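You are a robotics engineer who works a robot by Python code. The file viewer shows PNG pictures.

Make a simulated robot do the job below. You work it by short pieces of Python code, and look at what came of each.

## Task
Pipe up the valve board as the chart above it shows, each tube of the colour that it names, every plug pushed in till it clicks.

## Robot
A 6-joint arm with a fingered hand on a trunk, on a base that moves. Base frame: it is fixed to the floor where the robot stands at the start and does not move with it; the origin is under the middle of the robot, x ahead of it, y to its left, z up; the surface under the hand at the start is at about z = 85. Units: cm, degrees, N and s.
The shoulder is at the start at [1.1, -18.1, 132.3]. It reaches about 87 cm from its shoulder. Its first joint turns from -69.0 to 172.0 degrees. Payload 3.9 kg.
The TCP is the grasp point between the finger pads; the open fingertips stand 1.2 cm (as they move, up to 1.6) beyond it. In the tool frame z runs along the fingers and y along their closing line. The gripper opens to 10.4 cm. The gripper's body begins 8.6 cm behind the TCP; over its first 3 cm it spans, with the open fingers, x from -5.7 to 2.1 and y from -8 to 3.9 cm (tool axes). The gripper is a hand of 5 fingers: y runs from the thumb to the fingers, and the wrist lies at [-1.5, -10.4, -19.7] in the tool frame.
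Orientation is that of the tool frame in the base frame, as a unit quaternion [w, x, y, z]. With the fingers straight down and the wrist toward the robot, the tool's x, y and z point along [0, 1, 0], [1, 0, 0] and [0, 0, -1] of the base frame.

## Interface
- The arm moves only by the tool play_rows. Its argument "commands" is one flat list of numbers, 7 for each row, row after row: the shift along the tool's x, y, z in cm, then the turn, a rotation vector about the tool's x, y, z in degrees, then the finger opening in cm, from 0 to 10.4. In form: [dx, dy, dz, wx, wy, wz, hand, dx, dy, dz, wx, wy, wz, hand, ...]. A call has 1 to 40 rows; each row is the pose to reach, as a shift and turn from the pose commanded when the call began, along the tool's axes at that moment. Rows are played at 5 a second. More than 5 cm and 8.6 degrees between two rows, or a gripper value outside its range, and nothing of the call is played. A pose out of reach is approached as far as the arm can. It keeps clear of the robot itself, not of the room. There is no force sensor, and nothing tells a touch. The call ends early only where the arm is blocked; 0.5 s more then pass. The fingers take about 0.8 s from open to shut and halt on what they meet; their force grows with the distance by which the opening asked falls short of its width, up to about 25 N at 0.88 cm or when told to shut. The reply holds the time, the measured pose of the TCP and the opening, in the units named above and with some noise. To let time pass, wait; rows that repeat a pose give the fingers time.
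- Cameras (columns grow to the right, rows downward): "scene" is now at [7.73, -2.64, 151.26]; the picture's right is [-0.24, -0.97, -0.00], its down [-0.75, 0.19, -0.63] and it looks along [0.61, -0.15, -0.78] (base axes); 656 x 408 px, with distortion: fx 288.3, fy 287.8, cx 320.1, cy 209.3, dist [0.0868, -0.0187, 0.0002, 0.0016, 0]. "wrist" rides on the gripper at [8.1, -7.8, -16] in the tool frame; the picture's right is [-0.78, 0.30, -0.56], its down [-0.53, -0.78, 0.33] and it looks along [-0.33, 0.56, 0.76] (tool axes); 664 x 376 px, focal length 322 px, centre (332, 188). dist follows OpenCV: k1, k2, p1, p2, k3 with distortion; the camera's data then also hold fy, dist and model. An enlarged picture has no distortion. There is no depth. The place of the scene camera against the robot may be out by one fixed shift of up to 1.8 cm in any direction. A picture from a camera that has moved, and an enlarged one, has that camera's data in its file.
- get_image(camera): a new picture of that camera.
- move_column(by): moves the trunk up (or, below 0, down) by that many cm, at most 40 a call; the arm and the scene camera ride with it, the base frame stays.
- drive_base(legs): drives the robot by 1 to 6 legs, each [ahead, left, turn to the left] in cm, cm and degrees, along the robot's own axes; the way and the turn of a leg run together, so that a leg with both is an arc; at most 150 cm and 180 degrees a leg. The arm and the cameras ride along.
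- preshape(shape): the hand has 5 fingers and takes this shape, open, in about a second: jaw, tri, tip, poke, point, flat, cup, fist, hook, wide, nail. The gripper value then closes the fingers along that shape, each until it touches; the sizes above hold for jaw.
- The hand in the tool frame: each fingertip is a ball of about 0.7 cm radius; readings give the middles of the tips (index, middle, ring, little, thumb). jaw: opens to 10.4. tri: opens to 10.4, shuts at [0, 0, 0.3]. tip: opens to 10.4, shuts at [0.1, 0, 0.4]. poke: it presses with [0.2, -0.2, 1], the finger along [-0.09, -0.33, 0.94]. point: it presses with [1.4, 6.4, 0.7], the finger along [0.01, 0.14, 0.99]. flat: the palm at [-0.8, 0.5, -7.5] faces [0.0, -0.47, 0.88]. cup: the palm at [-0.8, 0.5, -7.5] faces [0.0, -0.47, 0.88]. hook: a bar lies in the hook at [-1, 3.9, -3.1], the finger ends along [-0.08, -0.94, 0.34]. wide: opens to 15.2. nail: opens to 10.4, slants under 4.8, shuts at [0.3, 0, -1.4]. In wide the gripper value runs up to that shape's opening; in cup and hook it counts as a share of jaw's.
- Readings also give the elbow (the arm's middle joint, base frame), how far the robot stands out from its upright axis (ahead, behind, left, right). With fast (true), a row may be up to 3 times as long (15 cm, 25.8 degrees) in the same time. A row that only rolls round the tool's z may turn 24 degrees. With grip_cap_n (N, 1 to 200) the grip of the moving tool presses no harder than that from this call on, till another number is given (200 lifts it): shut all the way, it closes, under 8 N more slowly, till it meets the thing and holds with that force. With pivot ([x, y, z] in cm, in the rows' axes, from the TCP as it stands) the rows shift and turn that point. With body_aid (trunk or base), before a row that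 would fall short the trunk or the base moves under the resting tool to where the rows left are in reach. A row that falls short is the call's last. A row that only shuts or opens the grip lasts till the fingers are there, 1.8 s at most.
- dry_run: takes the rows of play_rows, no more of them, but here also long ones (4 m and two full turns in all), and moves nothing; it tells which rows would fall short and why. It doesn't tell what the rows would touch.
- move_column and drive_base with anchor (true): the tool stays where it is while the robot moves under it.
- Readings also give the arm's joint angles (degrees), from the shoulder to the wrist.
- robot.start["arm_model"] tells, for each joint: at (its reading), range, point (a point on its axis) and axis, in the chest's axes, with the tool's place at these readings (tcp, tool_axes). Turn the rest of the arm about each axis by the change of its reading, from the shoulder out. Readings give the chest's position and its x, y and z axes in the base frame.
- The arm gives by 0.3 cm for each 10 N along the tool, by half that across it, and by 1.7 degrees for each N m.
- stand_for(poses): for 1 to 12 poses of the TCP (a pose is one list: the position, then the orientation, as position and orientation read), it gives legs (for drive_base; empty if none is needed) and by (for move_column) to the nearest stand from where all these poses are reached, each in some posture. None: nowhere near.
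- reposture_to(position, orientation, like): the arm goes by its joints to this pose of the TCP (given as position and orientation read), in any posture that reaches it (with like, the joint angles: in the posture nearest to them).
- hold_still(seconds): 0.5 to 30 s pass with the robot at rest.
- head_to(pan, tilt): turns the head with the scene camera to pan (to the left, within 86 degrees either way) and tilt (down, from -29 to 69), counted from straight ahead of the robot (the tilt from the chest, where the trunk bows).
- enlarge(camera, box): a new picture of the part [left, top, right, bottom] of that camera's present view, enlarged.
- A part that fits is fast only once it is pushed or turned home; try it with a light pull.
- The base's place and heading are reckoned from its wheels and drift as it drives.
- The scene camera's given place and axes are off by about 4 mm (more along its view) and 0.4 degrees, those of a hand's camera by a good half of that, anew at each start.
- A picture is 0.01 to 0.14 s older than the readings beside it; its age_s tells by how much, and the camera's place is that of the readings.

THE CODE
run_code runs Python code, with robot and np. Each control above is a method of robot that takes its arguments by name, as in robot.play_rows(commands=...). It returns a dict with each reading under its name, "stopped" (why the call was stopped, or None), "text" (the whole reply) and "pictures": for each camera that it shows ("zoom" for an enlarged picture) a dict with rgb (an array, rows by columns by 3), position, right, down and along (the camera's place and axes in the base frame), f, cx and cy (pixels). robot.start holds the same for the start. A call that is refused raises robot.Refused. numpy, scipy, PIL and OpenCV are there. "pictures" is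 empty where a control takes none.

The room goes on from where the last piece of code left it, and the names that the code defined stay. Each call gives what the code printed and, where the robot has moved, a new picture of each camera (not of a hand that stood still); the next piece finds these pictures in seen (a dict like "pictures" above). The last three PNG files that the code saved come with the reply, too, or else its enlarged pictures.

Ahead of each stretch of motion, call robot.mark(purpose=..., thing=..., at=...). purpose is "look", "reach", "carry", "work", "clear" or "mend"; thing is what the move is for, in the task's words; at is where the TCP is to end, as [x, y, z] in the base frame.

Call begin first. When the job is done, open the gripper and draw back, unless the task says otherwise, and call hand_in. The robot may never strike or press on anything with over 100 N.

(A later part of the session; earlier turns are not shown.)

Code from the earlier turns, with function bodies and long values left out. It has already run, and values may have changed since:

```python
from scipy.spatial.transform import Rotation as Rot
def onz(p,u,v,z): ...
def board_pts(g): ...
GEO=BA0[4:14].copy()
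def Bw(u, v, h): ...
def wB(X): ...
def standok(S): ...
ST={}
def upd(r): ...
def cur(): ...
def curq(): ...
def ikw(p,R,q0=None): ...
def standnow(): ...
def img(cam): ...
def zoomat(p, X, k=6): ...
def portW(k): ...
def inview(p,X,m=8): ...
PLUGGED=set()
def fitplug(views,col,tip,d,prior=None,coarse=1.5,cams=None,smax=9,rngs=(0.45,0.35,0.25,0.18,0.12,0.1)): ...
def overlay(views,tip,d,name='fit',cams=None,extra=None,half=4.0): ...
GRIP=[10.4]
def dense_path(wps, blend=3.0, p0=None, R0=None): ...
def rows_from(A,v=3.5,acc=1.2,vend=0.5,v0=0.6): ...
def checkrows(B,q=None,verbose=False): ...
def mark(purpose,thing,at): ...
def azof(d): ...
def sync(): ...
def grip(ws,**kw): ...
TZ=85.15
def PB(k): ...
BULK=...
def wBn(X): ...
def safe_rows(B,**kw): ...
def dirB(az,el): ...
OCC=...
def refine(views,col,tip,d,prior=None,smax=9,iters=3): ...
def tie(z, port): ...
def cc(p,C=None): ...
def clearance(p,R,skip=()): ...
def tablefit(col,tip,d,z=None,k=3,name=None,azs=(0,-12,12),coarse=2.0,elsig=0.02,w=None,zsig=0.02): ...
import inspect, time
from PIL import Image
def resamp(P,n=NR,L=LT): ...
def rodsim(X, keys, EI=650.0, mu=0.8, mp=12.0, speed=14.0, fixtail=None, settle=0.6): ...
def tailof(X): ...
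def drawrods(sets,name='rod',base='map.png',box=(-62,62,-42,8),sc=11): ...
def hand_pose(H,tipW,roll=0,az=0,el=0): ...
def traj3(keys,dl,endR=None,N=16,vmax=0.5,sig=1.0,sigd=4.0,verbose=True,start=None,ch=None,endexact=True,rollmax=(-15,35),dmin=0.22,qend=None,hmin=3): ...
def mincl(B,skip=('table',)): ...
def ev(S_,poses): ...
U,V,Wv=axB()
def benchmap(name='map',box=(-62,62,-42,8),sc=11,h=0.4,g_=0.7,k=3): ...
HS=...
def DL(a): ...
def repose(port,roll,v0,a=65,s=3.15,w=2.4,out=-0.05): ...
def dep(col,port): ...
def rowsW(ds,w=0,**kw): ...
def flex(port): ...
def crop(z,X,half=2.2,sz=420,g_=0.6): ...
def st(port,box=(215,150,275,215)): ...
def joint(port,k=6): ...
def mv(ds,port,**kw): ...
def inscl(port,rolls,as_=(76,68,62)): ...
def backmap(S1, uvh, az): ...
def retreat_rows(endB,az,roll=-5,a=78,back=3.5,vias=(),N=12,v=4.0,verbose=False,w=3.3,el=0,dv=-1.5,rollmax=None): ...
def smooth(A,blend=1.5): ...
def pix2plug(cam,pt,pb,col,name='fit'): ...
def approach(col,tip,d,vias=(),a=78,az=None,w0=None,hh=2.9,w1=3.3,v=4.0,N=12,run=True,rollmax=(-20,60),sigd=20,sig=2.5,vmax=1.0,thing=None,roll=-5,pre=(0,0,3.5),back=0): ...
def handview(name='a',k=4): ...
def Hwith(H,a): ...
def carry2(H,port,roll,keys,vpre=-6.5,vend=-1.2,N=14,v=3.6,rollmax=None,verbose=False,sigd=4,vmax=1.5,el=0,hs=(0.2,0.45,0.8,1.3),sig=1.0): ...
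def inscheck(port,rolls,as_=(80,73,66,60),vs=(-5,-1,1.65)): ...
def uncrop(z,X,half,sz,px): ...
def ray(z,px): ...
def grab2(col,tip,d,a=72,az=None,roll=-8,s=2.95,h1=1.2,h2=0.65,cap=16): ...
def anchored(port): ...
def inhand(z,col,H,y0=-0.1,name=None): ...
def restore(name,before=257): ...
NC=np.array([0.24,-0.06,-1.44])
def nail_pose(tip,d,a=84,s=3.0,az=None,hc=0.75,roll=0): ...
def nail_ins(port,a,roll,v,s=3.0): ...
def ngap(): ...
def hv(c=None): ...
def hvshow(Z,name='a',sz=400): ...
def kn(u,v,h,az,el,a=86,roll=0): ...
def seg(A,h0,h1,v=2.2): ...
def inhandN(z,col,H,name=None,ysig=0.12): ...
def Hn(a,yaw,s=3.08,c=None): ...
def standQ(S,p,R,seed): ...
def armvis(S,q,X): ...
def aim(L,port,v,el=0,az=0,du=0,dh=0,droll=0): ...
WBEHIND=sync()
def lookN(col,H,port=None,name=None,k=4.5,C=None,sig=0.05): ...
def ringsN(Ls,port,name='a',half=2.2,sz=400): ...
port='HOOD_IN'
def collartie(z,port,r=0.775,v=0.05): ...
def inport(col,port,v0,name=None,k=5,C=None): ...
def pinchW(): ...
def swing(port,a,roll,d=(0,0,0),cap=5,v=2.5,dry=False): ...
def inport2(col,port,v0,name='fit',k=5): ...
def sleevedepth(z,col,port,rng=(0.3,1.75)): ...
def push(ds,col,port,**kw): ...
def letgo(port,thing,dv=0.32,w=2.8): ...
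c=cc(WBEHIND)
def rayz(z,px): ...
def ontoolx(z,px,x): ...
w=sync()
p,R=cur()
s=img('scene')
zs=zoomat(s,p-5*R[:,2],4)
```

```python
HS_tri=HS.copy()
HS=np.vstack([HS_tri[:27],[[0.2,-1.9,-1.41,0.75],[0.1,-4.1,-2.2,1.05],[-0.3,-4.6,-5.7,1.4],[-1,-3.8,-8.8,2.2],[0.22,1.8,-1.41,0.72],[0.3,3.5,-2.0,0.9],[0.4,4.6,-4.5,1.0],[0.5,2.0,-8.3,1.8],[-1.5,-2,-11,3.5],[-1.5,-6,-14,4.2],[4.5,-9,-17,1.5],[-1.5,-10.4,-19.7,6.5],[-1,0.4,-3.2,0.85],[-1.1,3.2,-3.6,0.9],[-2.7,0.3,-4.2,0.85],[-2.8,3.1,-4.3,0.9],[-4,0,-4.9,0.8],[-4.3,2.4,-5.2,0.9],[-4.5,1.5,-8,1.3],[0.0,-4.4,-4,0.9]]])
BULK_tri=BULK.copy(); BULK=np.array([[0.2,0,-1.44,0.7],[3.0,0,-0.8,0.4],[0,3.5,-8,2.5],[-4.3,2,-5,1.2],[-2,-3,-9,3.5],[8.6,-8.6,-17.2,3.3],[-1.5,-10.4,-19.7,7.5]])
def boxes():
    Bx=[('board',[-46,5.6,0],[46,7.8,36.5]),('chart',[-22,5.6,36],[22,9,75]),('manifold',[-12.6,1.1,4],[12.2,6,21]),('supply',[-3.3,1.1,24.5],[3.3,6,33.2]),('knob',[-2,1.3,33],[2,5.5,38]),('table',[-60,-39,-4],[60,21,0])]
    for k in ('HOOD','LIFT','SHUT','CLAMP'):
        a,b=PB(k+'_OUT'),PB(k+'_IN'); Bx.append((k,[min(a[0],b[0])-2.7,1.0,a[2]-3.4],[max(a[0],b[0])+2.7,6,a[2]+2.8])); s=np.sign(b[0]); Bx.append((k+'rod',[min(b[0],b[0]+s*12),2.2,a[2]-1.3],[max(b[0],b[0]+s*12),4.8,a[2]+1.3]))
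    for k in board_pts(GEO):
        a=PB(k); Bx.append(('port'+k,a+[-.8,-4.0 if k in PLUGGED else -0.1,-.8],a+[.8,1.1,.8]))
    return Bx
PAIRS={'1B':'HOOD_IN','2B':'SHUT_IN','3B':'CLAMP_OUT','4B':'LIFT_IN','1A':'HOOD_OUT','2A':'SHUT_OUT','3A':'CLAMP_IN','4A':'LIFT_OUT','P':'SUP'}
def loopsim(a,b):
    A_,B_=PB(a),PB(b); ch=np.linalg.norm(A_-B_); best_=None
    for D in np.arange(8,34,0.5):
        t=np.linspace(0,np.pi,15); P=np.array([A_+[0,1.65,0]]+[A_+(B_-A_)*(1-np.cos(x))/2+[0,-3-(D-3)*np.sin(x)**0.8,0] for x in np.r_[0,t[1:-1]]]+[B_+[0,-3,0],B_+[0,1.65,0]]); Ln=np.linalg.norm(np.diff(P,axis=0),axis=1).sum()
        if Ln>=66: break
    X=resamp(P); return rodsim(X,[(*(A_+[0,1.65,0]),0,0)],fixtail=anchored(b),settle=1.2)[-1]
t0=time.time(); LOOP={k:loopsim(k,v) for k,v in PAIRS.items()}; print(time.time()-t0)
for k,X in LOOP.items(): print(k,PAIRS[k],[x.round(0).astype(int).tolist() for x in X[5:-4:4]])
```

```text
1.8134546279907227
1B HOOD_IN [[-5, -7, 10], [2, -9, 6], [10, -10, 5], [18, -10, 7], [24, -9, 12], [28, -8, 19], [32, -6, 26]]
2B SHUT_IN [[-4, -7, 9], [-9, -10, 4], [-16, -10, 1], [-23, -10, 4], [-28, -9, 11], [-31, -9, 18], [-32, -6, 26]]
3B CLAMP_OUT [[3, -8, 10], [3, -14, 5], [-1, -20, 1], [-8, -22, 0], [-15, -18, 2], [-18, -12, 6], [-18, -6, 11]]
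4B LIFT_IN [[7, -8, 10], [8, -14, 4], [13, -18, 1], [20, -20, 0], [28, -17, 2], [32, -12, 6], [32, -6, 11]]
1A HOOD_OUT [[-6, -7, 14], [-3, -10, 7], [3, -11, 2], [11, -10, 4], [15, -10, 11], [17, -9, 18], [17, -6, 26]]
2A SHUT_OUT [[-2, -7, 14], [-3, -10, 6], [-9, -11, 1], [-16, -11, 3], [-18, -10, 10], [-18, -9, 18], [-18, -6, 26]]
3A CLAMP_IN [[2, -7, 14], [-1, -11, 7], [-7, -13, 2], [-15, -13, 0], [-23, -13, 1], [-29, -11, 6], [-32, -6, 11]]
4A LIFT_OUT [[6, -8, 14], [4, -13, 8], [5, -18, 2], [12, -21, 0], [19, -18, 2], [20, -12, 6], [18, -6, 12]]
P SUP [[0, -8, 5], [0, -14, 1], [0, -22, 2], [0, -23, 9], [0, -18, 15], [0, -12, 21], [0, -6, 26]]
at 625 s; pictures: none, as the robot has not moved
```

```python
def tubecl(p,R,loops):
    if not loops: return 9
    X=wBn(p+HS[:,:3]@R.T); T=np.vstack([LOOP[k][2:-2] for k in loops]); return float((np.linalg.norm(X[:,None]-T[None],axis=2)-HS[:,3:4]).min()-0.3)
def porttable(port,plugged,loops,rolls=(-45,-30,-15,0,15,30,45,60,75,90),as_=(62,68,74,80)):
    global PLUGGED
    old=PLUGGED; PLUGGED=set(plugged); print(port,'rolls',rolls)
    for a in as_:
        print('  a',a,' '.join('%4.1f/%4.1f'%(min(clearance(*nail_ins(port,a,r,v),skip=('port'+port,))[0][0] for v in (0.8,1.9)),tubecl(*nail_ins(port,a,r,1.6),loops)) for r in rolls))
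    PLUGGED=old
done=['P','1B','HOOD_IN']; order=['LIFT_OUT','LIFT_IN','CLAMP_IN','CLAMP_OUT','SHUT_IN','2B','3B','4B','1A','HOOD_OUT','SHUT_OUT','2A','3A','4A','SUP']
for k in order:
    porttable(k,done,[a for a,b in PAIRS.items() if a in done and b in done]); done.append(k)
```

```text
LIFT_OUT rolls (-45, -30, -15, 0, 15, 30, 45, 60, 75, 90)
  a 62  0.0/ 1.6  0.0/ 4.3  0.5/ 3.6  1.4/ 3.0  0.4/ 2.5  0.3/ 2.1  0.0/ 1.5  0.0/ 0.4  0.0/-1.4  1.0/-3.6
  a 68  0.0/ 1.2  0.0/ 4.9  0.0/ 4.2  1.3/ 3.5  0.0/ 2.8  0.0/ 2.3  0.0/ 1.5  0.0/ 0.6 -0.8/-2.9  0.3/-3.6
  a 74  0.0/ 1.0  0.0/ 5.5  0.0/ 4.7  0.5/ 3.9  0.0/ 3.2  0.0/ 2.6  0.0/ 1.7 -0.3/-0.1 -2.7/-4.2 -0.9/-2.8
  a 80 -0.8/ 0.8 -0.3/ 6.0 -0.2/ 5.2  0.0/ 4.3  0.0/ 3.5 -0.6/ 2.8 -0.9/ 1.8 -1.6/-0.8 -4.5/-5.5 -1.8/-2.4
LIFT_IN rolls (-45, -30, -15, 0, 15, 30, 45, 60, 75, 90)
  a 62  0.5/-2.0  0.0/-2.2  0.0/-2.7  0.0/-2.3  0.2/-2.4  0.3/-2.1  1.0/ 0.4  0.9/ 3.3  1.4/ 5.7  1.4/ 7.0
  a 68  0.1/-1.0  0.0/-1.3  0.0/-1.9  0.0/-1.9  0.0/-2.7 -0.4/-2.4  0.3/ 0.4  0.0/ 3.5  0.8/ 6.1  1.4/ 7.1
  a 74  0.1/ 0.0  0.0/-0.4  0.0/-1.2  0.0/-1.5 -0.9/-2.8 -1.7/-2.9  0.0/ 0.4  0.0/ 3.7  0.7/ 6.4  1.3/ 7.2
  a 80 -0.3/ 0.7  0.0/ 0.5 -0.9/-0.3 -0.9/-0.8 -1.9/-2.5 -3.0/-2.8 -0.3/ 0.5  0.0/ 3.9  0.0/ 6.7  0.8/ 7.3
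CLAMP_IN rolls (-45, -30, -15, 0, 15, 30, 45, 60, 75, 90)
  a 62  1.4/22.5  1.4/21.7  0.9/20.9  1.1/19.8  0.4/19.1  0.3/18.8  0.0/18.0  0.0/17.3  0.0/14.3  0.4/ 9.4
  a 68  1.4/22.5  1.3/21.7  0.0/21.0  0.0/19.9  0.0/19.1  0.0/18.8  0.0/17.8  0.0/17.0  0.0/13.7  0.3/ 8.9
  a 74  1.3/22.5  0.9/21.7  0.0/21.0  0.0/19.9  0.0/19.1  0.0/18.7  0.0/17.7  0.0/16.6  0.0/13.0  0.0/ 7.9
  a 80  1.2/22.5  0.0/21.7  0.0/21.0  0.0/19.9  0.0/19.1 -0.6/18.7 -0.9/17.6 -0.9/16.2 -0.9/12.4  0.0/ 7.2
CLAMP_OUT rolls (-45, -30, -15, 0, 15, 30, 45, 60, 75, 90)
  a 62  1.4/ 7.9  0.0/ 7.1  0.0/ 6.4  0.0/ 5.5  0.2/ 4.4  0.3/ 3.9  1.4/ 4.1  1.4/ 2.8  0.0/ 2.2  0.0/ 1.5
  a 68  0.7/ 8.0  0.0/ 7.1  0.0/ 6.4  0.0/ 5.6  0.0/ 4.5  0.0/ 3.8  1.3/ 3.9  1.2/ 2.6  0.0/ 1.9 -0.2/ 0.7
  a 74  0.1/ 8.0  0.0/ 7.1  0.0/ 6.4  0.0/ 5.6  0.0/ 4.5  0.0/ 3.8  0.5/ 3.8  0.5/ 2.3  0.0/ 1.6 -1.0/-0.0
  a 80 -0.3/ 8.0  0.0/ 7.1 -0.9/ 6.4 -0.9/ 5.7 -0.9/ 4.5 -0.6/ 3.8  0.0/ 3.7  0.0/ 2.2 -0.3/ 1.4 -1.6/-0.5
SHUT_IN rolls (-45, -30, -15, 0, 15, 30, 45, 60, 75, 90)
  a 62  1.4/28.5  1.4/27.7  1.4/26.8  1.4/26.0  1.4/25.2  1.4/24.2  1.4/23.5  1.4/23.2  1.4/22.3  1.4/21.6
  a 68  1.4/28.5  1.3/27.7  1.3/26.8  1.3/26.1  1.3/25.3  1.3/24.2  1.3/23.5  1.3/23.1  1.3/22.1  1.4/21.2
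  a 74  1.3/28.5  1.3/27.7  1.3/26.8  1.3/26.1  1.3/25.3  1.3/24.2  1.3/23.4  0.5/23.1  0.5/22.0  0.5/20.7
  a 80  1.2/28.5  0.8/27.7  1.2/26.8  1.2/26.1  1.2/25.3  1.2/24.2  1.2/23.4  0.0/23.1  0.0/21.9  0.0/20.3
2B rolls (-45, -30, -15, 0, 15, 30, 45, 60, 75, 90)
  a 62 -1.1/-0.2 -1.1/-0.6 -1.1/-0.5 -1.1/-0.4 -0.2/ 0.5  0.0/ 1.6  0.3/ 2.6  0.2/ 2.2 -0.3/ 1.6 -1.0/ 1.1
  a 68 -0.9/ 0.0 -0.9/-0.8 -1.1/-0.5 -1.1/-0.3 -0.2/ 0.6  0.0/ 1.6  0.0/ 2.6  0.2/ 2.7 -0.3/ 2.1 -1.0/ 1.4
  a 74 -0.8/-0.0 -0.9/-0.8 -1.1/-0.5 -1.1/-0.3 -0.1/ 0.7  0.0/ 1.7  0.0/ 2.6  0.2/ 3.0 -0.3/ 2.6 -1.0/ 1.8
  a 80 -0.7/-0.1 -0.9/-0.7 -1.1/-0.4 -1.1/-0.2 -0.1/ 0.7 -0.8/ 1.7 -0.8/ 2.6  0.0/ 3.0 -0.3/ 3.1 -1.0/ 2.3
3B rolls (-45, -30, -15, 0, 15, 30, 45, 60, 75, 90)
  a 62 -1.1/-0.6 -1.1/-0.6 -1.1/-0.5 -1.1/-0.4 -0.2/ 0.5  0.3/ 1.6  1.0/ 2.6  0.0/ 3.0  0.0/ 3.5  0.4/ 3.2
  a 68 -0.9/-0.3 -0.9/-0.8 -1.1/-0.5 -1.1/-0.3 -0.2/ 0.6  0.0/ 1.6  1.0/ 2.6  0.0/ 3.0  0.0/ 3.5  0.4/ 3.3
  a 74 -1.4/-0.0 -0.9/-0.8 -1.1/-0.5 -1.1/-0.3 -0.1/ 0.7  0.0/ 1.7  0.5/ 2.6  0.0/ 3.0  0.0/ 3.5  0.3/ 2.6
  a 80 -2.2/-0.1 -0.9/-0.7 -1.1/-0.4 -1.1/-0.2 -0.8/ 0.7 -0.8/ 1.7  0.0/ 2.6  0.0/ 3.0 -0.9/ 3.5  0.0/ 2.3
4B rolls (-45, -30, -15, 0, 15, 30, 45, 60, 75, 90)
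  a 62 -1.1/-0.4 -1.1/-0.6 -1.1/-0.5 -1.1/-0.4 -0.2/ 0.5  0.8/ 1.6  0.4/ 2.6  0.0/ 3.0  0.0/ 3.5  0.3/ 0.8
  a 68 -0.9/-0.1 -0.9/-0.8 -1.1/-0.5 -1.1/-0.3 -0.2/ 0.6  0.8/ 1.6  0.0/ 2.6  0.0/ 3.0  0.0/ 3.5 -0.7/-0.6
  a 74 -0.8/-0.0 -0.9/-0.8 -1.1/-0.5 -1.1/-0.3 -0.1/ 0.7  0.5/ 1.7  0.0/ 2.6 -0.3/ 3.0  0.0/ 3.4 -1.7/-1.4
  a 80 -0.8/-0.1 -0.9/-0.7 -1.1/-0.4 -1.1/-0.2 -0.8/ 0.7  0.0/ 1.7  0.0/ 2.6 -1.2/ 3.0 -0.9/ 3.0 -2.5/-1.5
1A rolls (-45, -30, -15, 0, 15, 30, 45, 60, 75, 90)
  a 62  0.0/-0.4  0.0/ 2.3  0.2/ 3.4  0.3/ 3.9  0.3/ 3.1  0.5/ 2.3  0.0/ 1.8  0.0/ 0.6 -1.0/-0.2 -0.8/ 0.1
  a 68  0.0/-1.3  0.0/ 1.6  0.0/ 3.4  0.3/ 3.9  0.3/ 3.1  0.4/ 2.3  0.0/ 1.8  0.0/ 0.6 -1.0/-0.4 -0.8/ 0.1
  a 74  0.0/-2.0  0.0/ 1.0  0.0/ 3.4  0.2/ 3.9  0.2/ 3.1  0.4/ 2.3  0.0/ 1.8  0.0/ 0.7 -1.0/-0.4 -0.8/ 0.2
  a 80  0.0/-1.9 -0.9/ 0.7 -0.9/ 3.4  0.0/ 3.9  0.0/ 3.1  0.0/ 2.3 -0.6/ 1.8 -0.8/ 0.8 -1.0/-0.2 -0.8/ 0.2
HOOD_OUT rolls (-45, -30, -15, 0, 15, 30, 45, 60, 75, 90)
  a 62  0.0/12.0  0.6/11.2  1.4/10.5  1.4/ 9.4  1.4/ 8.6  1.4/ 8.2  1.4/ 7.5  1.4/ 6.4  1.4/ 5.6  1.4/ 3.9
  a 68  0.0/12.0  0.0/11.2  1.3/10.6  1.3/ 9.4  1.3/ 8.5  1.3/ 8.2  1.3/ 7.4  1.3/ 6.3  1.3/ 5.1  1.4/ 3.3
  a 74  0.0/12.0  0.0/11.2  0.5/10.6  0.5/ 9.4  0.5/ 8.5  0.5/ 8.1  1.3/ 7.3  1.3/ 6.2  1.3/ 4.6  0.5/ 2.8
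  a 80 -0.8/12.0 -0.6/11.2  0.0/10.6  0.0/ 9.5  0.0/ 8.5  0.0/ 8.1  0.1/ 7.2  1.2/ 6.1  1.2/ 4.2  0.0/ 2.4
SHUT_OUT rolls (-45, -30, -15, 0, 15, 30, 45, 60, 75, 90)
  a 62  1.4/ 1.7  1.4/ 4.5  1.4/ 7.4  1.4/ 9.4  1.4/10.0  1.4/10.7  1.4/ 9.8  1.4/ 9.0  1.0/ 8.6  0.0/ 8.1
  a 68  0.7/ 1.4  1.4/ 4.3  1.4/ 7.4  1.4/ 9.4  1.4/10.0  1.4/10.7  1.4/ 9.8  1.3/ 8.9  0.6/ 8.5  0.0/ 7.9
  a 74  0.1/ 1.1  1.3/ 4.3  1.4/ 7.5  1.4/ 9.5  0.5/10.0  0.5/10.8  0.5/ 9.9  0.5/ 8.9  0.2/ 8.5  0.0/ 7.7
  a 80 -0.3/ 0.8  0.0/ 4.3  1.3/ 7.7  1.3/ 9.5  0.0/10.1  0.0/10.8  0.0/ 9.9  0.0/ 8.9  0.0/ 8.5 -0.6/ 7.7
2A rolls (-45, -30, -15, 0, 15, 30, 45, 60, 75, 90)
  a 62 -1.1/-0.4 -1.1/-0.6 -1.1/-0.5 -1.1/-0.4 -0.2/ 0.5  0.0/ 1.6  0.4/ 1.8  0.0/ 0.6 -1.0/-0.2 -0.8/-0.1
  a 68 -0.9/-0.1 -0.9/-0.8 -1.1/-0.5 -1.1/-0.3 -0.2/ 0.6  0.0/ 1.6  0.0/ 1.8  0.1/ 0.6 -1.0/-0.4 -0.8/-1.7
  a 74 -0.8/-0.0 -2.3/-0.8 -2.2/-0.5 -1.1/-0.3 -0.1/ 0.7  0.0/ 1.7  0.0/ 1.8  0.1/ 0.7 -1.0/-0.4 -2.3/-3.2
  a 80 -0.7/-0.1 -3.8/-0.7 -3.3/-0.4 -1.1/-0.2 -0.1/ 0.7 -0.6/ 1.7 -0.4/ 1.8  0.0/ 0.8 -1.0/-0.2 -4.1/-4.6
3A rolls (-45, -30, -15, 0, 15, 30, 45, 60, 75, 90)
  a 62 -1.1/-2.9 -1.1/-1.2 -1.1/-0.5 -1.1/-0.4 -0.2/ 0.5  0.5/ 1.6  0.9/ 1.8  0.0/ 0.6 -1.0/-0.2 -0.8/-1.6
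  a 68 -0.9/-4.7 -0.9/-2.5 -1.1/-0.5 -1.1/-0.3 -0.2/ 0.6  0.0/ 1.6  0.9/ 1.8  0.1/ 0.6 -1.0/-0.4 -0.9/-2.7
  a 74 -0.8/-5.4 -2.4/-3.5 -1.1/-0.5 -1.1/-0.3 -0.1/ 0.7  0.0/ 1.7  0.5/ 1.8  0.1/ 0.7 -1.9/-1.3 -2.5/-3.6
  a 80 -1.0/-5.0 -4.2/-4.5 -1.1/-0.4 -1.1/-0.2 -0.6/ 0.7 -0.4/ 1.7  0.0/ 1.8  0.0/ 0.8 -3.2/-2.3 -3.9/-4.0
4A rolls (-45, -30, -15, 0, 15, 30, 45, 60, 75, 90)
  a 62 -1.1/-0.5 -1.1/-0.6 -1.1/-0.5 -1.1/-0.4 -0.2/ 0.5  0.8/ 1.6  1.5/ 2.5  0.5/ 0.8 -0.2/-1.7 -0.8/-3.4
  a 68 -0.9/-0.4 -0.9/-0.8 -1.1/-0.5 -1.1/-0.3 -0.2/ 0.6  0.8/ 1.6  1.5/ 2.2  0.1/ 0.0 -0.3/-2.8 -0.8/-3.7
  a 74 -0.8/-1.2 -0.9/-0.8 -1.1/-0.5 -1.1/-0.3 -0.1/ 0.7  0.5/ 1.7  0.5/ 1.9 -0.7/-0.7 -1.5/-3.2 -0.8/-2.6
  a 80 -0.7/-1.5 -0.9/-0.7 -1.1/-0.4 -1.1/-0.2 -0.5/ 0.7  0.0/ 1.7  0.0/ 1.9 -1.7/-1.2 -2.5/-3.7 -0.9/-1.5
SUP rolls (-45, -30, -15, 0, 15, 30, 45, 60, 75, 90)
  a 62  1.1/ 0.6  1.5/ 4.1  1.5/ 7.7  1.5/ 9.6  1.5/ 9.2  1.5/ 8.2  1.5/ 7.4  1.5/ 6.7  1.5/ 5.8  1.5/ 4.7
  a 68 -0.2/ 0.1  1.4/ 3.7  1.4/ 7.8  1.5/ 9.6  1.5/ 9.2  1.4/ 8.3  1.4/ 7.4  1.5/ 6.7  1.5/ 5.8  1.5/ 4.7
  a 74 -1.2/-0.4  0.5/ 3.6  0.5/ 7.9  0.5/ 9.6  0.5/ 9.2  0.5/ 8.3  0.5/ 7.4  0.5/ 6.7  0.5/ 5.9  0.5/ 4.1
  a 80 -1.8/-0.8  0.0/ 3.6  0.0/ 8.0  0.0/ 9.6  0.0/ 9.2  0.0/ 8.3  0.0/ 7.4  0.0/ 6.7  0.0/ 5.9  0.0/ 3.6
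at 625 s; pictures: none, as the robot has not moved
```

```python
SX=np.array([[u,v,h,z] for u in range(-84,85,6) for v in (-60.5,-66,-72) for h in range(-60,97,12) for z in (111,119,127,134.8) if standok((u,v,h,z))]); print(len(SX))
def pickposes(t,az,skew=12,a=72):
    d=dirB(az,0); azg=az-np.sign(az)*skew if abs(az)>skew else 0
    return [(wB(nail_pose(Bw(t[0],t[1],0.75),d,a=a,az=azg,hc=hc)[0]),azg,0,0,a) for hc in (0.6,5)]
def insposes(port,roll,a=73): return [(wB(nail_ins(port,a,roll,v)[0]),0,roll,0,a) for v in (-2.5,2.6)]
_M={}
def Mof(key,poses):
    if key not in _M: _M[key]=ev(SX,poses)[0].min(0)
    return _M[key]
def plan(t,az,port,rolls,n=3,skew=12):
    mp=Mof(('p',t,az,skew),pickposes(t,az,skew)); print('pick',t,az,'best',SX[mp.argmax()],mp.max().round(0),'n>10',(mp>10).sum())
    for roll in rolls:
        mi=Mof((port,roll),insposes(port,roll)); m=np.minimum(mp,mi); print('  ',port,roll,'alone',SX[mi.argmax()],mi.max().round(0),'both',[(SX[i].round(0).astype(int).tolist(),int(m[i])) for i in np.argsort(-m)[:n]])
t0=time.time(); plan((24.5,-31.8),-100,'LIFT_OUT',(2,)); print(time.time()-t0)
plan((8,-22.4),-80,'LIFT_OUT',(2,)); plan((57,-28),-88,'LIFT_IN',(75,88)); plan((-8,-28),88,'LIFT_IN',(75,)); print(time.time()-t0)
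```

```text
3528
pick (24.5, -31.8) -100 best [-30.  -60.5 -24.  134.8] 6.0 n>10 0
   LIFT_OUT 2 alone [-36.  -66.   24.  134.8] 36.0 both [([-24, -60, -24, 135], -50), ([-36, -66, 12, 135], -50), ([-30, -60, -12, 135], -51)]
7.6456053256988525
pick (8, -22.4) -80 best [-48.  -72.   24.  134.8] 12.0 n>10 1
   LIFT_OUT 2 alone [-36.  -66.   24.  134.8] 36.0 both [([-30, -60, -12, 135], 2), ([-24, -60, -12, 135], 0), ([-30, -60, -24, 127], -50)]
pick (57, -28) -88 best [-18.  -60.5  12.  127. ] 15.0 n>10 4
   LIFT_IN 75 alone [ 12.  -66.   24.  134.8] 40.0 both [([-6, -60, 12, 135], 1), ([6, -60, -12, 135], 1), ([18, -60, -24, 135], -50)]
   LIFT_IN 88 alone [ 18.  -66.   24.  134.8] 44.0 both [([12, -60, -12, 135], -51), ([18, -60, -24, 135], -51), ([24, -60, -24, 135], -51)]
pick (-8, -28) 88 best [-60. -72. -12. 127.] 43.0 n>10 162
   LIFT_IN 75 alone [ 12.  -66.   24.  134.8] 40.0 both [([6, -72, 36, 135], -14), ([0, -72, 36, 127], -50), ([-6, -66, 36, 135], -50)]
26.125298023223877
at 625 s; pictures: none, as the robot has not moved
```

```python
def top(m,n=4): return [(SX[i].round(0).astype(int).tolist(),int(m[i])) for i in np.argsort(-m)[:n]]
for t,az in (((24.5,-31.8),-100),((8,-22.4),-80),((57,-28),-88),((46.5,-20.3),-86)):
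    mp=Mof(('p',t,az,22),pickposes(t,az,22)); print(t,az,top(mp,5),(mp>10).sum())
    for port,roll in (('LIFT_OUT',2),('LIFT_IN',75)): print('     ',port,top(np.minimum(mp,Mof((port,roll),insposes(port,roll))),3))
for port,roll in (('LIFT_OUT',2),('LIFT_IN',75),('CLAMP_IN',-35),('CLAMP_OUT',50),('SHUT_IN',35),('2B',54),('3B',45),('4B',32)):
    m=Mof((port,roll),insposes(port,roll)); print(port,roll,top(m,4),(m>10).sum())
```

```text
(24.5, -31.8) -100 [([-36, -72, 12, 135], 9), ([-24, -66, -24, 135], 9), ([-30, -60, -24, 135], 8), ([-30, -72, 0, 135], 7), ([-24, -60, -36, 135], 6)] 0
      LIFT_OUT [([-36, -66, 12, 135], 2), ([-18, -60, -24, 135], 2), ([-30, -60, -12, 135], 0)]
      LIFT_IN [([0, -60, -12, 135], -54), ([-6, -60, -12, 135], -55), ([6, -66, 0, 135], -56)]
(8, -22.4) -80 [([-54, -72, 12, 127], 15), ([-36, -66, -12, 135], 13), ([-48, -72, 24, 135], 13), ([-54, -72, 0, 119], 11), ([-60, -72, 24, 119], 11)] 9
      LIFT_OUT [([-30, -60, -12, 135], 4), ([-24, -60, -12, 135], 3), ([-24, -66, 0, 135], 0)]
      LIFT_IN [([0, -66, 12, 135], -53), ([-6, -60, 12, 135], -54), ([6, -66, 12, 135], -54)]
(57, -28) -88 [([-12, -60, 0, 135], 20), ([-18, -60, 0, 127], 19), ([-18, -60, 12, 127], 18), ([0, -60, -24, 135], 18), ([-6, -60, -12, 135], 17)] 31
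      LIFT_OUT [([-18, -60, 0, 127], 15), ([-12, -66, 0, 127], 14), ([-12, -60, 12, 135], 14)]
      LIFT_IN [([6, -60, -12, 135], 5), ([-6, -60, 12, 135], 5), ([0, -60, 0, 135], 2)]
(46.5, -20.3) -86 [([-18, -60, 12, 135], 16), ([-6, -60, -12, 135], 15), ([-24, -60, 12, 127], 14), ([-12, -60, 0, 135], 13), ([-12, -66, 12, 135], 13)] 13
      LIFT_OUT [([-18, -60, 12, 135], 16), ([-12, -66, 12, 135], 13), ([-18, -66, 12, 127], 11)]
      LIFT_IN [([6, -60, -12, 135], 6), ([12, -60, -12, 135], 4), ([18, -60, -12, 135], 2)]
LIFT_OUT 2 [([-36, -66, 24, 135], 35), ([-30, -66, 24, 135], 33), ([-30, -66, 12, 135], 29), ([-24, -72, 36, 135], 29)] 120
LIFT_IN 75 [([12, -66, 24, 135], 40), ([18, -66, 24, 135], 38), ([6, -66, 24, 135], 38), ([24, -72, 36, 135], 38)] 213
CLAMP_IN -35 [([-84, -66, 12, 119], 33), ([-84, -60, 12, 127], 32), ([-84, -60, 12, 135], 32), ([-78, -66, 24, 135], 31)] 112
CLAMP_OUT 50 [([-36, -72, 36, 135], 33), ([-30, -72, 36, 135], 31), ([-48, -72, 24, 135], 30), ([-42, -72, 24, 135], 29)] 130
SHUT_IN 35 [([-72, -72, 24, 135], 15), ([-84, -60, 12, 135], 15), ([-78, -66, 12, 135], 10), ([-78, -60, 12, 135], 10)] 6
2B 54 [([-30, -66, 24, 135], 34), ([-36, -66, 24, 135], 33), ([-18, -72, 36, 135], 33), ([-30, -72, 24, 135], 32)] 161
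3B 45 [([-18, -72, 36, 135], 33), ([-30, -66, 24, 135], 32), ([-12, -72, 36, 135], 29), ([-36, -66, 24, 135], 29)] 137
4B 32 [([-30, -66, 24, 135], 31), ([-18, -72, 36, 135], 30), ([-36, -66, 24, 135], 28), ([-36, -66, 12, 135], 28)] 114
at 625 s; pictures: none, as the robot has not moved
```

```python
def clr_table(port,rolls,as_=(68,72,76,80),yaw=0):
    for a in as_:
        o=[]
        for r in rolls:
            H_=Hn(a,yaw,s=3.0,c=NC); o.append((r,)+min(clearance(*hand_pose(H_,portW(port)+v*V,roll=r),skip=('port'+port,))[0] for v in (0.8,1.65)))
        print(port,a,o)
clr_table('2B',(44,48,52,56,60)); clr_table('2B',(44,48,52,56,60),yaw=8,as_=(72,80))
S_=np.vstack([standnow(),[[u,v,h,134.8] for u in (-26,-23,-20,-17,-14,-11) for v in (-60.5,-63,-66) for h in (6,12,18,24)]])
M,QQ=ev(S_,pickposes((46.5,-20.3),-86,20)+insposes('2B',52)); m=M.min(0); print('here',M[:,0].round(0),QQ[:,0].round(0))
for i in np.argsort(-m)[:5]: print(S_[i],M[:,i].round(0))
benchmap()
```

```text
2B 68 [(44, 0.0, 'supply', 'cam'), (48, 0.0, 'supply', 'cam'), (52, 0.5, 'portP', 5), (56, 0.3, 'portP', 5), (60, 0.2, 'portP', 5)]
2B 72 [(44, 0.0, 'supply', 'cam'), (48, 0.0, 'supply', 'cam'), (52, 0.3, 'supply', 'cam'), (56, 0.3, 'portP', 5), (60, 0.2, 'portP', 5)]
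2B 76 [(44, 0.0, 'supply', 'cam'), (48, 0.0, 'supply', 'cam'), (52, 0.0, 'supply', 'cam'), (56, 0.1, 'board', 'cam'), (60, 0.1, 'board', 'cam')]
2B 80 [(44, -0.5, 'supply', 10), (48, -0.5, 'supply', 10), (52, 0.0, 'board', 'cam'), (56, 0.0, 'board', 'cam'), (60, 0.0, 'board', 'cam')]
2B 72 [(44, 0.0, 'supply', 'cam'), (48, 0.0, 'supply', 'cam'), (52, 0.0, 'supply', 'cam'), (56, 0.4, 'portP', 5), (60, 0.2, 'portP', 5)]
2B 80 [(44, 0.0, 'supply', 'cam'), (48, 0.0, 'supply', 'cam'), (52, 0.0, 'supply', 'cam'), (56, 0.1, 'board', 'cam'), (60, 0.1, 'board', 'cam')]
here [22. 18. 22. 22.] [[ 16.  45.  35.  11. -86. 150.]
 [  5.  51.  53.  21. -96. 154.]
 [  7.  32. 106.  40. -93. 131.]
 [ 18.  28.  93.  37. -93. 123.]]
[-20.  -60.5  18.  134.8] [22. 18. 22. 22.]
[-20.16 -60.36  18.02 134.83] [22. 18. 22. 22.]
[-17.  -63.   18.  134.8] [20. 16. 19. 21.]
[-17.  -60.5  12.  134.8] [22. 15. 15. 18.]
[-14.  -63.   12.  134.8] [21. 13. 15. 15.]
at 625 s; pictures: map.png
```

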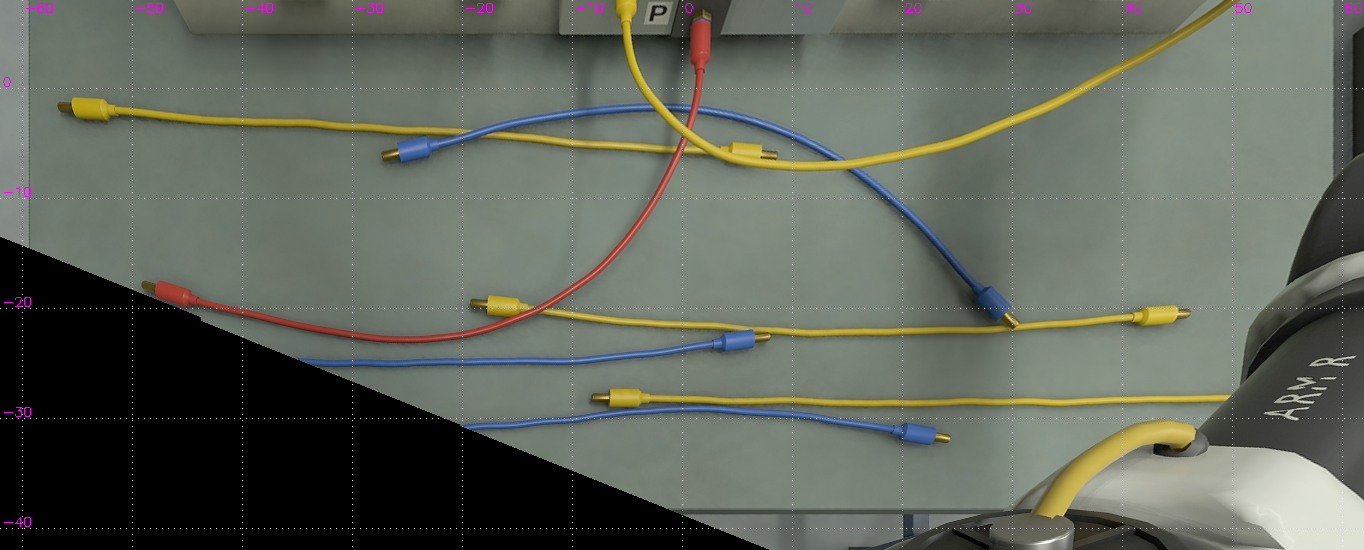

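```python
def cat(*As):
    out=As[0]
    for A in As[1:]:
        A=A.copy()
        if A[0,3:7]@out[-1,3:7]<0: A[:,3:7]*=-1
        out=np.vstack([out,A[1:]])
    return out
def tubeclr(B,loops=None):
    loops=[a for a,b in PAIRS.items() if a in PLUGGED and b in PLUGGED] if loops is None else loops
    return [round(tubecl(b[:3],Rot.from_quat(b[3:7]).as_matrix(),loops),1) for b in B]
def napproach(tip,d,az=None,a=70,vias=(),back=0,backv=-1.5,w1=2.6,v=4.0,N=14,rollmax=None,sigd=20,sig=2.0,vmax=1.0,pre=(0,0,3),verbose=True,hc=2.6,roll=0):
    pg,Rg=nail_pose(tip,d,a=a,az=az,hc=hc,roll=roll); p,R=cur(); parts=[]; st_=None; r0=np.degrees(np.arcsin(-R[2,1]))
    if back: p1=p-back*R[:,2]+backv*V; parts=[dense_path([(p1,R,GRIP[0])],blend=0)]; st_,_=ikw(p1,R,curq())
    A=traj3(list(vias)+[(pg+pre[0]*U+pre[1]*V+pre[2]*Wv,Rg@DL(a))],DL(a),endR=Rg,N=N,sigd=sigd,sig=sig,rollmax=rollmax or (min(-15,r0-3),max(r0,20)+5),vmax=vmax,verbose=verbose,start=st_,hmin=2)
    A=cat(*parts,A,dense_path([(pg,Rg,0)],blend=0,p0=A[-1,:3],R0=Rg)); A[:,7]=GRIP[0]; A=smooth(A); B=rows_from(A,v=v,vend=0.4); B[:,7]=w1 if abs(w1-GRIP[0])>0.3 else GRIP[0]
    print(len(B),checkrows(B),mincl(B[3:] if back else B),'tubes',min(tubeclr(B[3:]))); return B
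def gopick(B,col,tip,d,thing):
    ck=checkrows(B); assert ck['margin']>2 and ck['arm_clear']>7.5
    mark('reach',thing,B[-1,:3]-[0,0,2.0]); safe_rows(B)
    return tablefit(col,tip,d,name='fit',k=3.5,elsig=0.05,zsig=0.03)
s=img('scene'); tip,d,sc=tablefit('yellow',Bw(46.2,-20.3,0.75),dirB(-86,0),k=6,w=s,coarse=1.0)
B=napproach(tip,d,az=-68,a=70,vias=[kn(42,-7,30,-8,0,a=70),kn(46,-16,17,-40,0,a=70)],back=3.2,backv=-1.0)
```

```text
plug [ 45.69 -20.63   0.74] az -86.2 el -0.4 score 0.95
[33. -3. 29.] az 4 el -7 roll 30 [ 25.  71.  72.  57. -99.  95.] det -0.31
[40. -7. 29.] az -17 el -12 roll 35 [  28.   75.   59.   60. -102.  105.] det -0.21
[41. -8. 27.] az -24 el -15 roll 31 [  24.   74.   59.   58. -103.  110.] det -0.21
[ 43. -11.  23.] az -31 el -18 roll 21 [  16.   74.   60.   53. -103.  116.] det -0.22
[ 44. -14.  19.] az -40 el -19 roll 10 [   8.   71.   63.   47. -103.  124.] det -0.26
[ 45. -17.  14.] az -50 el -15 roll 2 [   2.   67.   64.   40. -103.  135.] det -0.36
[ 44. -19.   9.] az -59 el -8 roll 0 [   0.   60.   64.   32. -102.  148.] det -0.5
[ 43. -21.   4.] az -68 el 0 roll 0 [   0.   52.   62.   24. -100.  162.] det -0.66
16 {'margin': 11.0, 'maxstep': 8.9, 'arm_clear': 19.2, 'q': array([  5.,  48.,  53.,  18., -95., 159.])} (2.6, 'portHOOD_IN', 11) tubes -0.2
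at 625 s; pictures: 1803_zoom.png
```

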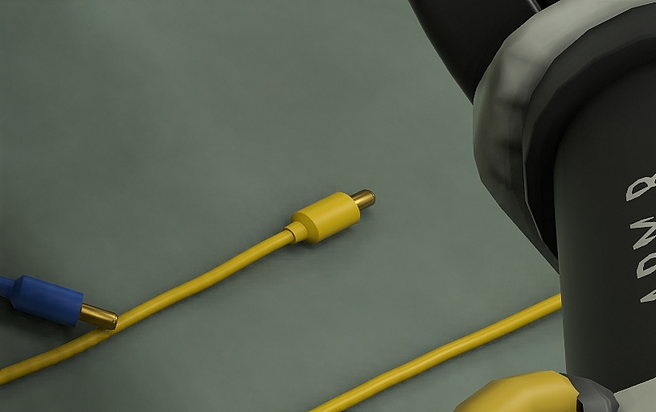

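```python
tip,d,sc=gopick(B,'yellow',tip,d,'right plug of the yellow tube for valve 2 B')
X0=resamp(np.array([(45.7,-20.6),(30,-21.7),(12,-22),(-5,-21.2),(-19,-19.7)]))
for keys in ([(42,-20,6,-66,0),(25,-20,14,-45,0),(6,-16,16,-15,0),(-2.3,-5,12.5,0,0),(-2.3,0,11.9,0,0)],[(40,-20,8,-66,0),(22,-19,22,-45,0),(4,-15,22,-15,0),(-2.3,-5,13,0,0),(-2.3,0,11.9,0,0)]):
    out=rodsim(X0,keys); print(tailof(out[-1]),[round(X[:,1].min()) for X in out]); 
drawrods(out[:-1],name='rod')
```

```text
16 rows; err uvh [ 0.18  0.   -0.09] ang 0.18 w 2.9 tcp [ 43.15 -20.78   1.07]
plug [ 45.7  -20.64   0.75] az -85.6 el -0.5 score 0.85
[-20.1 -19.6   0.3  83.6] [-24, -28, -28, -25, -23, -20]
[-20.4 -19.6   0.3  83.4] [-25, -27, -28, -27, -24, -21]
at 629 s; pictures: scene, wrist, fit.png, rod.png
```

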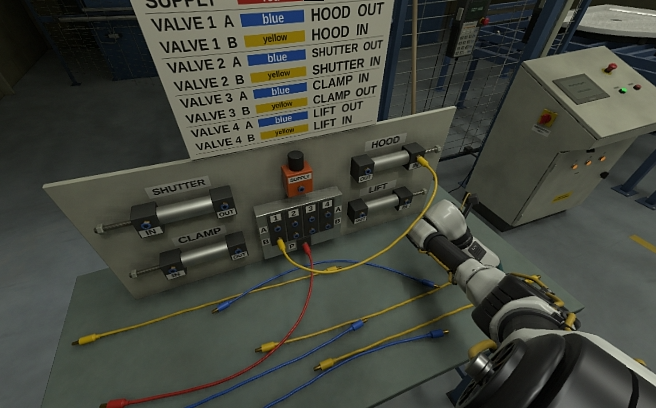

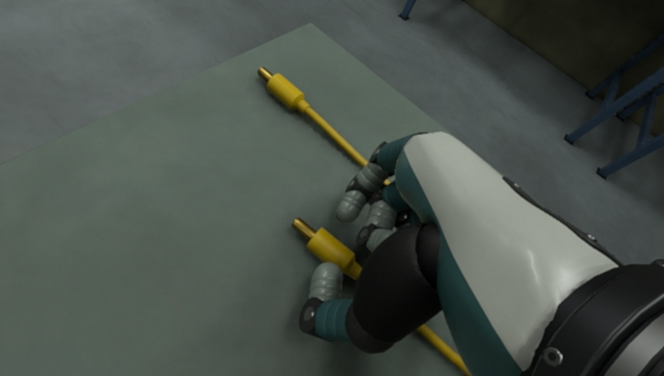

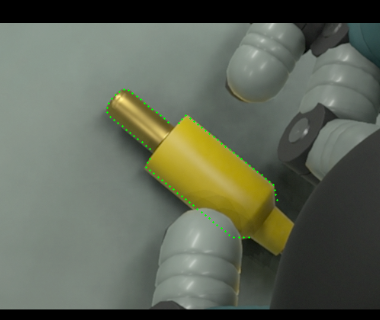

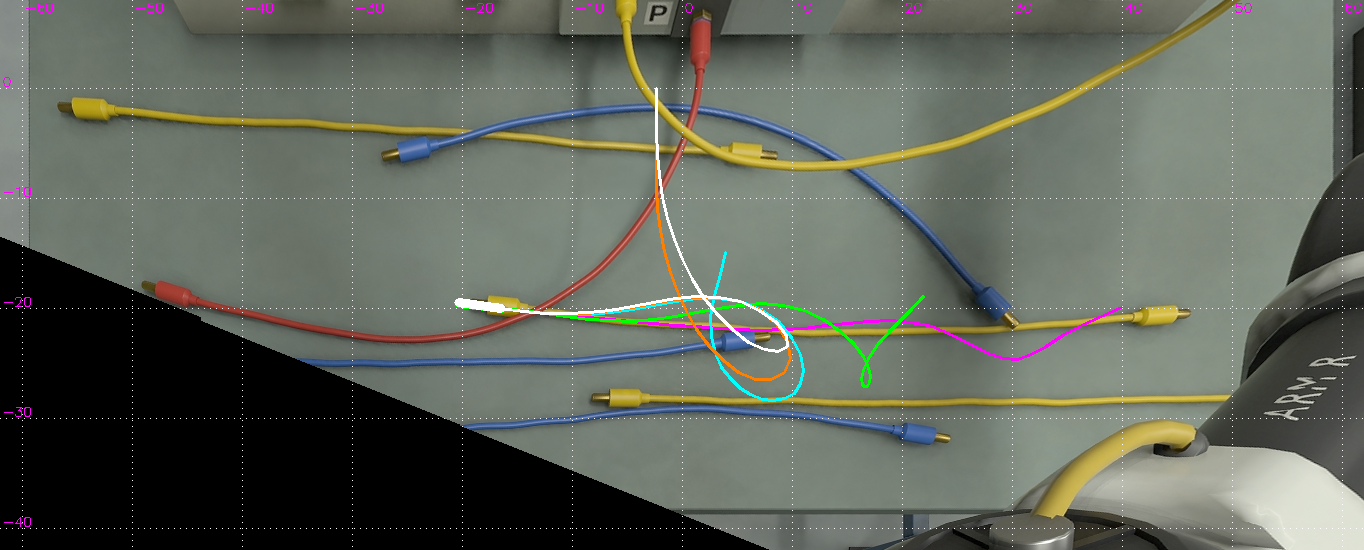

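```python
def ngrab(col,tip,d,az=None,a=70,hc=0.55,s=3.0,lift=(0.4,0.9,1.5,2.2),roll=0):
    p,R=cur(); pg,Rg=nail_pose(tip,d,a=a,az=az,hc=hc,s=s,roll=roll); dl_=R.T@(pg-p); lat=pg-p; lat[2]=0; lat=R.T@lat; rv=np.degrees(Rot.from_matrix(R.T@Rg).as_rotvec()); w=GRIP[0]
    if np.linalg.norm(rv)<1.5: rv*=0
    n=max(1,int(np.ceil(max(np.linalg.norm(rv)/8,np.linalg.norm(lat)/2))))
    rows=[[*(lat*i/n+0.3*(dl_-lat)*i/n),*(rv*i/n),w] for i in range(1,n+1)]+[[*(lat+f_*(dl_-lat)),*rv,w] for f_ in (0.7,0.92,1)]+[[*dl_,*rv,0]]
    upd(robot.play_rows(commands=[float(x) for row in rows for x in row],grip_cap_n=5)); GRIP[0]=0; Z=[hv()]
    grip([0],grip_cap_n=11); Z.append(hv())
    if lift and Z[-1]['gap'][0]>2.3: rowsW([(0,0,h) for h in lift],grip_cap_n=14); Z.append(hv())
    hvshow(Z); return Z
Z=ngrab('yellow',tip,d,az=-68,a=70)
L=lookN('yellow',Hn(74,8,s=3.0,c=NC),name='fit')
```

```text
631.4 [ 2.99 -0.19 -1.32 -1.47  0.26  0.19] 1.68 hc 0.63
632.1 [ 2.59 -0.16 -1.39 -1.61  0.29  0.33] 1.21 hc 0.59
633.4 [ 2.59 -0.16 -1.39 -1.61  0.29  0.33] 1.19 hc 2.7
t 633.4 s 3.03 a 74.8 yaw 9.6 pts 60 rel None az -77.6 el 4.6 gap 2.59
at 634 s; pictures: scene, wrist, a.png, fit.png
```

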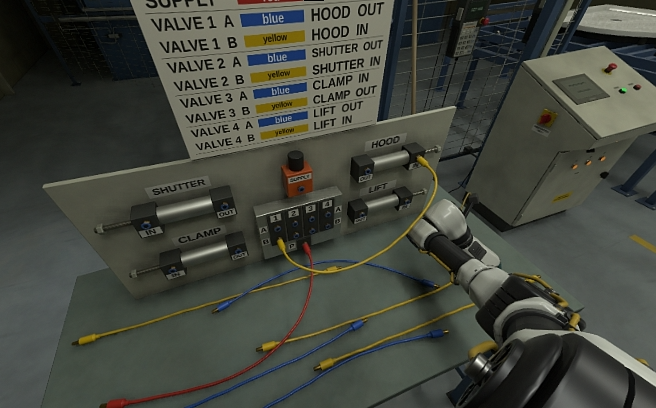

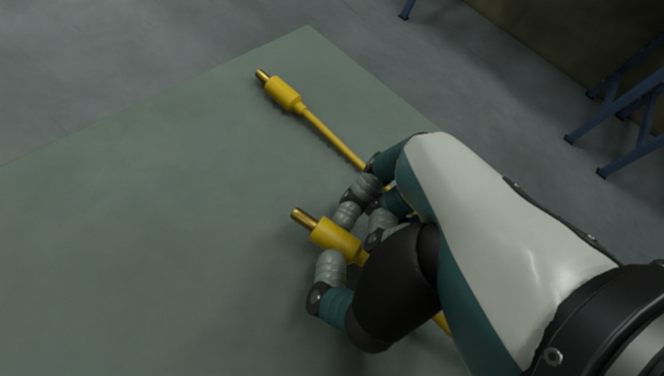

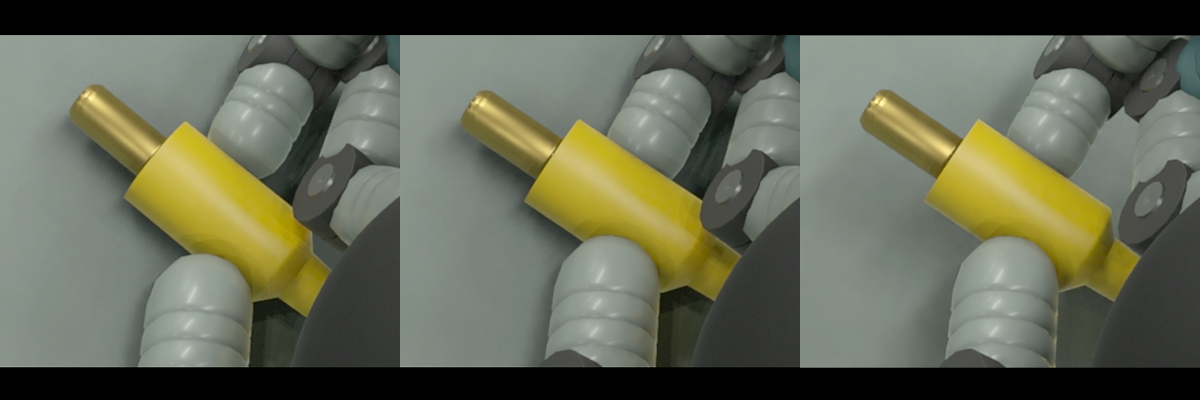

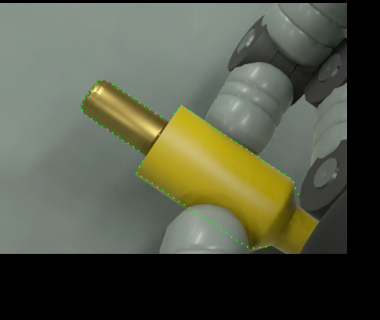

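```python
def kH(H,u,v,h,az,el,roll=0):
    p,R=hand_pose(H,Bw(u,v,h),roll=roll,az=az,el=el); return (p,R@H[1])
def ncarry(H,port,roll,keys,vpre=-5.5,vend=-1.3,N=16,v=3.2,rollmax=None,verbose=True,sigd=6,sig=1.2,vmax=2.5,el=0,hend=0):
    pe,Re=hand_pose(H,portW(port)+vpre*V+hend*Wv,roll=roll,el=el); pf,_=hand_pose(H,portW(port)+vend*V,roll=roll,el=el)
    A=traj3(list(keys)+[(pe,Re@H[1])],H[1],endR=Re,N=N,sigd=sigd,sig=sig,rollmax=rollmax or (min(-12,roll-3),max(roll,20)+3),vmax=vmax,verbose=verbose,hmin=2)
    A=smooth(cat(A,dense_path([(pf,Re,0)],blend=0,p0=A[-1,:3],R0=Re))); B=rows_from(A,v=v,vend=0.3,v0=0.7,acc=0.9); B[:,7]=0
    print(len(B),checkrows(B),mincl(B,skip=('table','port'+port)),'tubes',min(tubeclr(B))); return B,A
H=L['H']; port='2B'
B,A=ncarry(H,port,55,[kH(H,40,-21,9,-68,8),kH(H,22,-19,20,-42,12),kH(H,5,-14,19,-12,5,30)],hend=1.5); print(tubeclr(B))
```

```text
[ 43. -21.   1.] az -78 el 5 roll 0 [  5.  48.  54.  18. -96. 159.] det -0.71
[ 39. -21.   5.] az -61 el 11 roll -8 [ -11.   49.   79.   11. -103.  160.] det -0.73
[ 33. -20.   8.] az -42 el 17 roll -9 [ -23.   49.  100.    0. -104.  160.] det -0.54
[ 26. -20.  12.] az -32 el 23 roll -6 [ -30.   46.  116.  -11. -104.  160.] det -0.38
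[ 19. -19.  15.] az -29 el 26 roll 1 [ -29.   41.  127.  -16. -104.  158.] det -0.29
[ 14. -17.  15.] az -26 el 19 roll 10 [ -21.   36.  129.  -10. -103.  149.] det -0.3
[  7. -14.  14.] az -17 el 9 roll 22 [ -13.   35.  129.    6. -103.  140.] det -0.31
[  1. -12.  14.] az -5 el 3 roll 36 [ -7.  37. 127.  26. -97. 134.] det -0.35
[-4. -8. 12.] az 0 el 0 roll 54 [ -3.  40. 116.  46. -82. 130.] det -0.55
27 {'margin': 11.2, 'maxstep': 7.9, 'arm_clear': 19.5, 'q': array([  6.,  33., 105.,  43., -84., 122.])} (0.3, 'portP', 5) tubes -0.5
[-0.5, -0.5, 0.5, 2.3, 2.0, 3.9, 6.8, 8.7, 8.5, 9.0, 10.1, 11.1, 11.1, 10.6, 10.1, 9.9, 9.7, 9.4, 8.8, 7.7, 6.2, 4.4, 2.9, 2.2, 2.6, 2.4, 2.5]
at 634 s; pictures: none, as the robot has not moved
```

```python
def lookS(col,H,port,name='fit',k=4.0,sig=0.07,scene=True):
    w=sync(); p,R=cur(); Cw,C=pinchW(); tipw=p+R@H[0]; dw=R@H[1]; X=portW(port); ctr=(tipw-2.2*dw+X)/2 if np.linalg.norm(tipw-X)<3.5 else tipw-1.5*dw
    z=zoomat(w,ctr,k); z['tool']=(p,R); tw=collartie(z,port) if inview(z,X,20) else None
    if tw is not None and tw[1]<0.55: z.pop('fix',None); tw=('weak',tw)
    off=np.zeros(3)
    if 'fix' in z:
        c=cc(z); off=-(z['fix'][0]*c['right']+z['fix'][1]*c['down'])*((X-c['position'])@c['along'])/c['f']
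    Cw=Cw+off; tipw=tipw+off
    def pr(t,dd):
        e=(t-Cw)-((t-Cw)@dd)*dd; return [*(e/sig),((t-Cw)@dd-2.97)/0.25]
    best_=None
    for da in (0,10,-10):
        d0=R@Rot.from_euler('y',da,degrees=True).apply(H[1]); t_,d_,_=fitplug([z],col,Cw+np.linalg.norm(H[0]-C)*d0,d0,prior=pr,coarse=0.6,smax=4.6); t_,d_,info=refine([z],col,t_,d_,pr,smax=4.6,iters=2); n=int((np.abs(info['rr'])<0.04).sum())
        if best_ is None or n>best_[0]: best_=(n,t_,d_)
        if n>42: break
    n,t_,d_=best_; vs=[z]; good=[n]; r1=wB(t_)-PB(port); ts=None
    if scene:
        s=img('scene')
        if inview(s,tipw):
            zs=zoomat(s,ctr,6); ts=tie(zs,port); sig=0.15; a_,b_,_=fitplug([z,zs],col,t_,d_,prior=pr,coarse=0.4,smax=9,rngs=(.3,.22,.15,.1)); a_,b_,info=refine([z,zs],col,a_,b_,pr,smax=9,iters=2); g2=[];i0=0
            for m in info['M']: g2.append(int((np.abs(info['rr'][i0:i0+len(m[1])])<0.04).sum())); i0+=len(m[1])
            vs=[z,zs]; good=[n,0]
            if g2[1]>=12 and g2[0]>0.75*n and np.linalg.norm(a_-t_)<0.7: t_,d_,good=a_,b_,g2
    tl,dl=R.T@(t_-off-p),R.T@d_; rel=wB(t_)-PB(port)
    print('t',ST['clock'],'s',round((tl-C)@dl,2),'a',round(np.degrees(np.arctan2(dl[0],dl[2])),1),'yaw',round(np.degrees(np.arcsin(dl[1])),1),'pts',good,'rel',rel,'(mono',r1,') az',round(azof(d_),1),'el',round(np.degrees(np.arcsin(d_[2])),1),'gap',ngap()[0],'ties',tw,ts)
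    if name: overlay(vs,t_,d_,name,extra=[X],half=3.4)
    return dict(H=(tl,dl),tip=t_,d=d_,good=good,views=vs,rel=rel,off=off)
mark('carry','yellow tube to valve 2 B',B[-1,:3]); safe_rows(B,grip_cap_n=18); print(ngap())
L=lookS('yellow',H,port)
```

```text
27 rows; err uvh [ 0.28 -0.03  0.03] ang 0.21 w 0.88 tcp [-3.35 -4.24 10.97]
[ 2.45 -0.15 -1.34 -1.45  0.33  0.34]
t 640.1 s 2.96 a 70.6 yaw 0.4 pts [61, 15] rel [-0.56 -1.27  0.17] (mono [-0.47 -1.28  0.34] ) az 8.8 el 5.1 gap 2.45 ties (array([0.1 , 0.26]), 0.77) (array([ 0., -0.]), 4)
at 640 s; pictures: scene, wrist, fit.png
```

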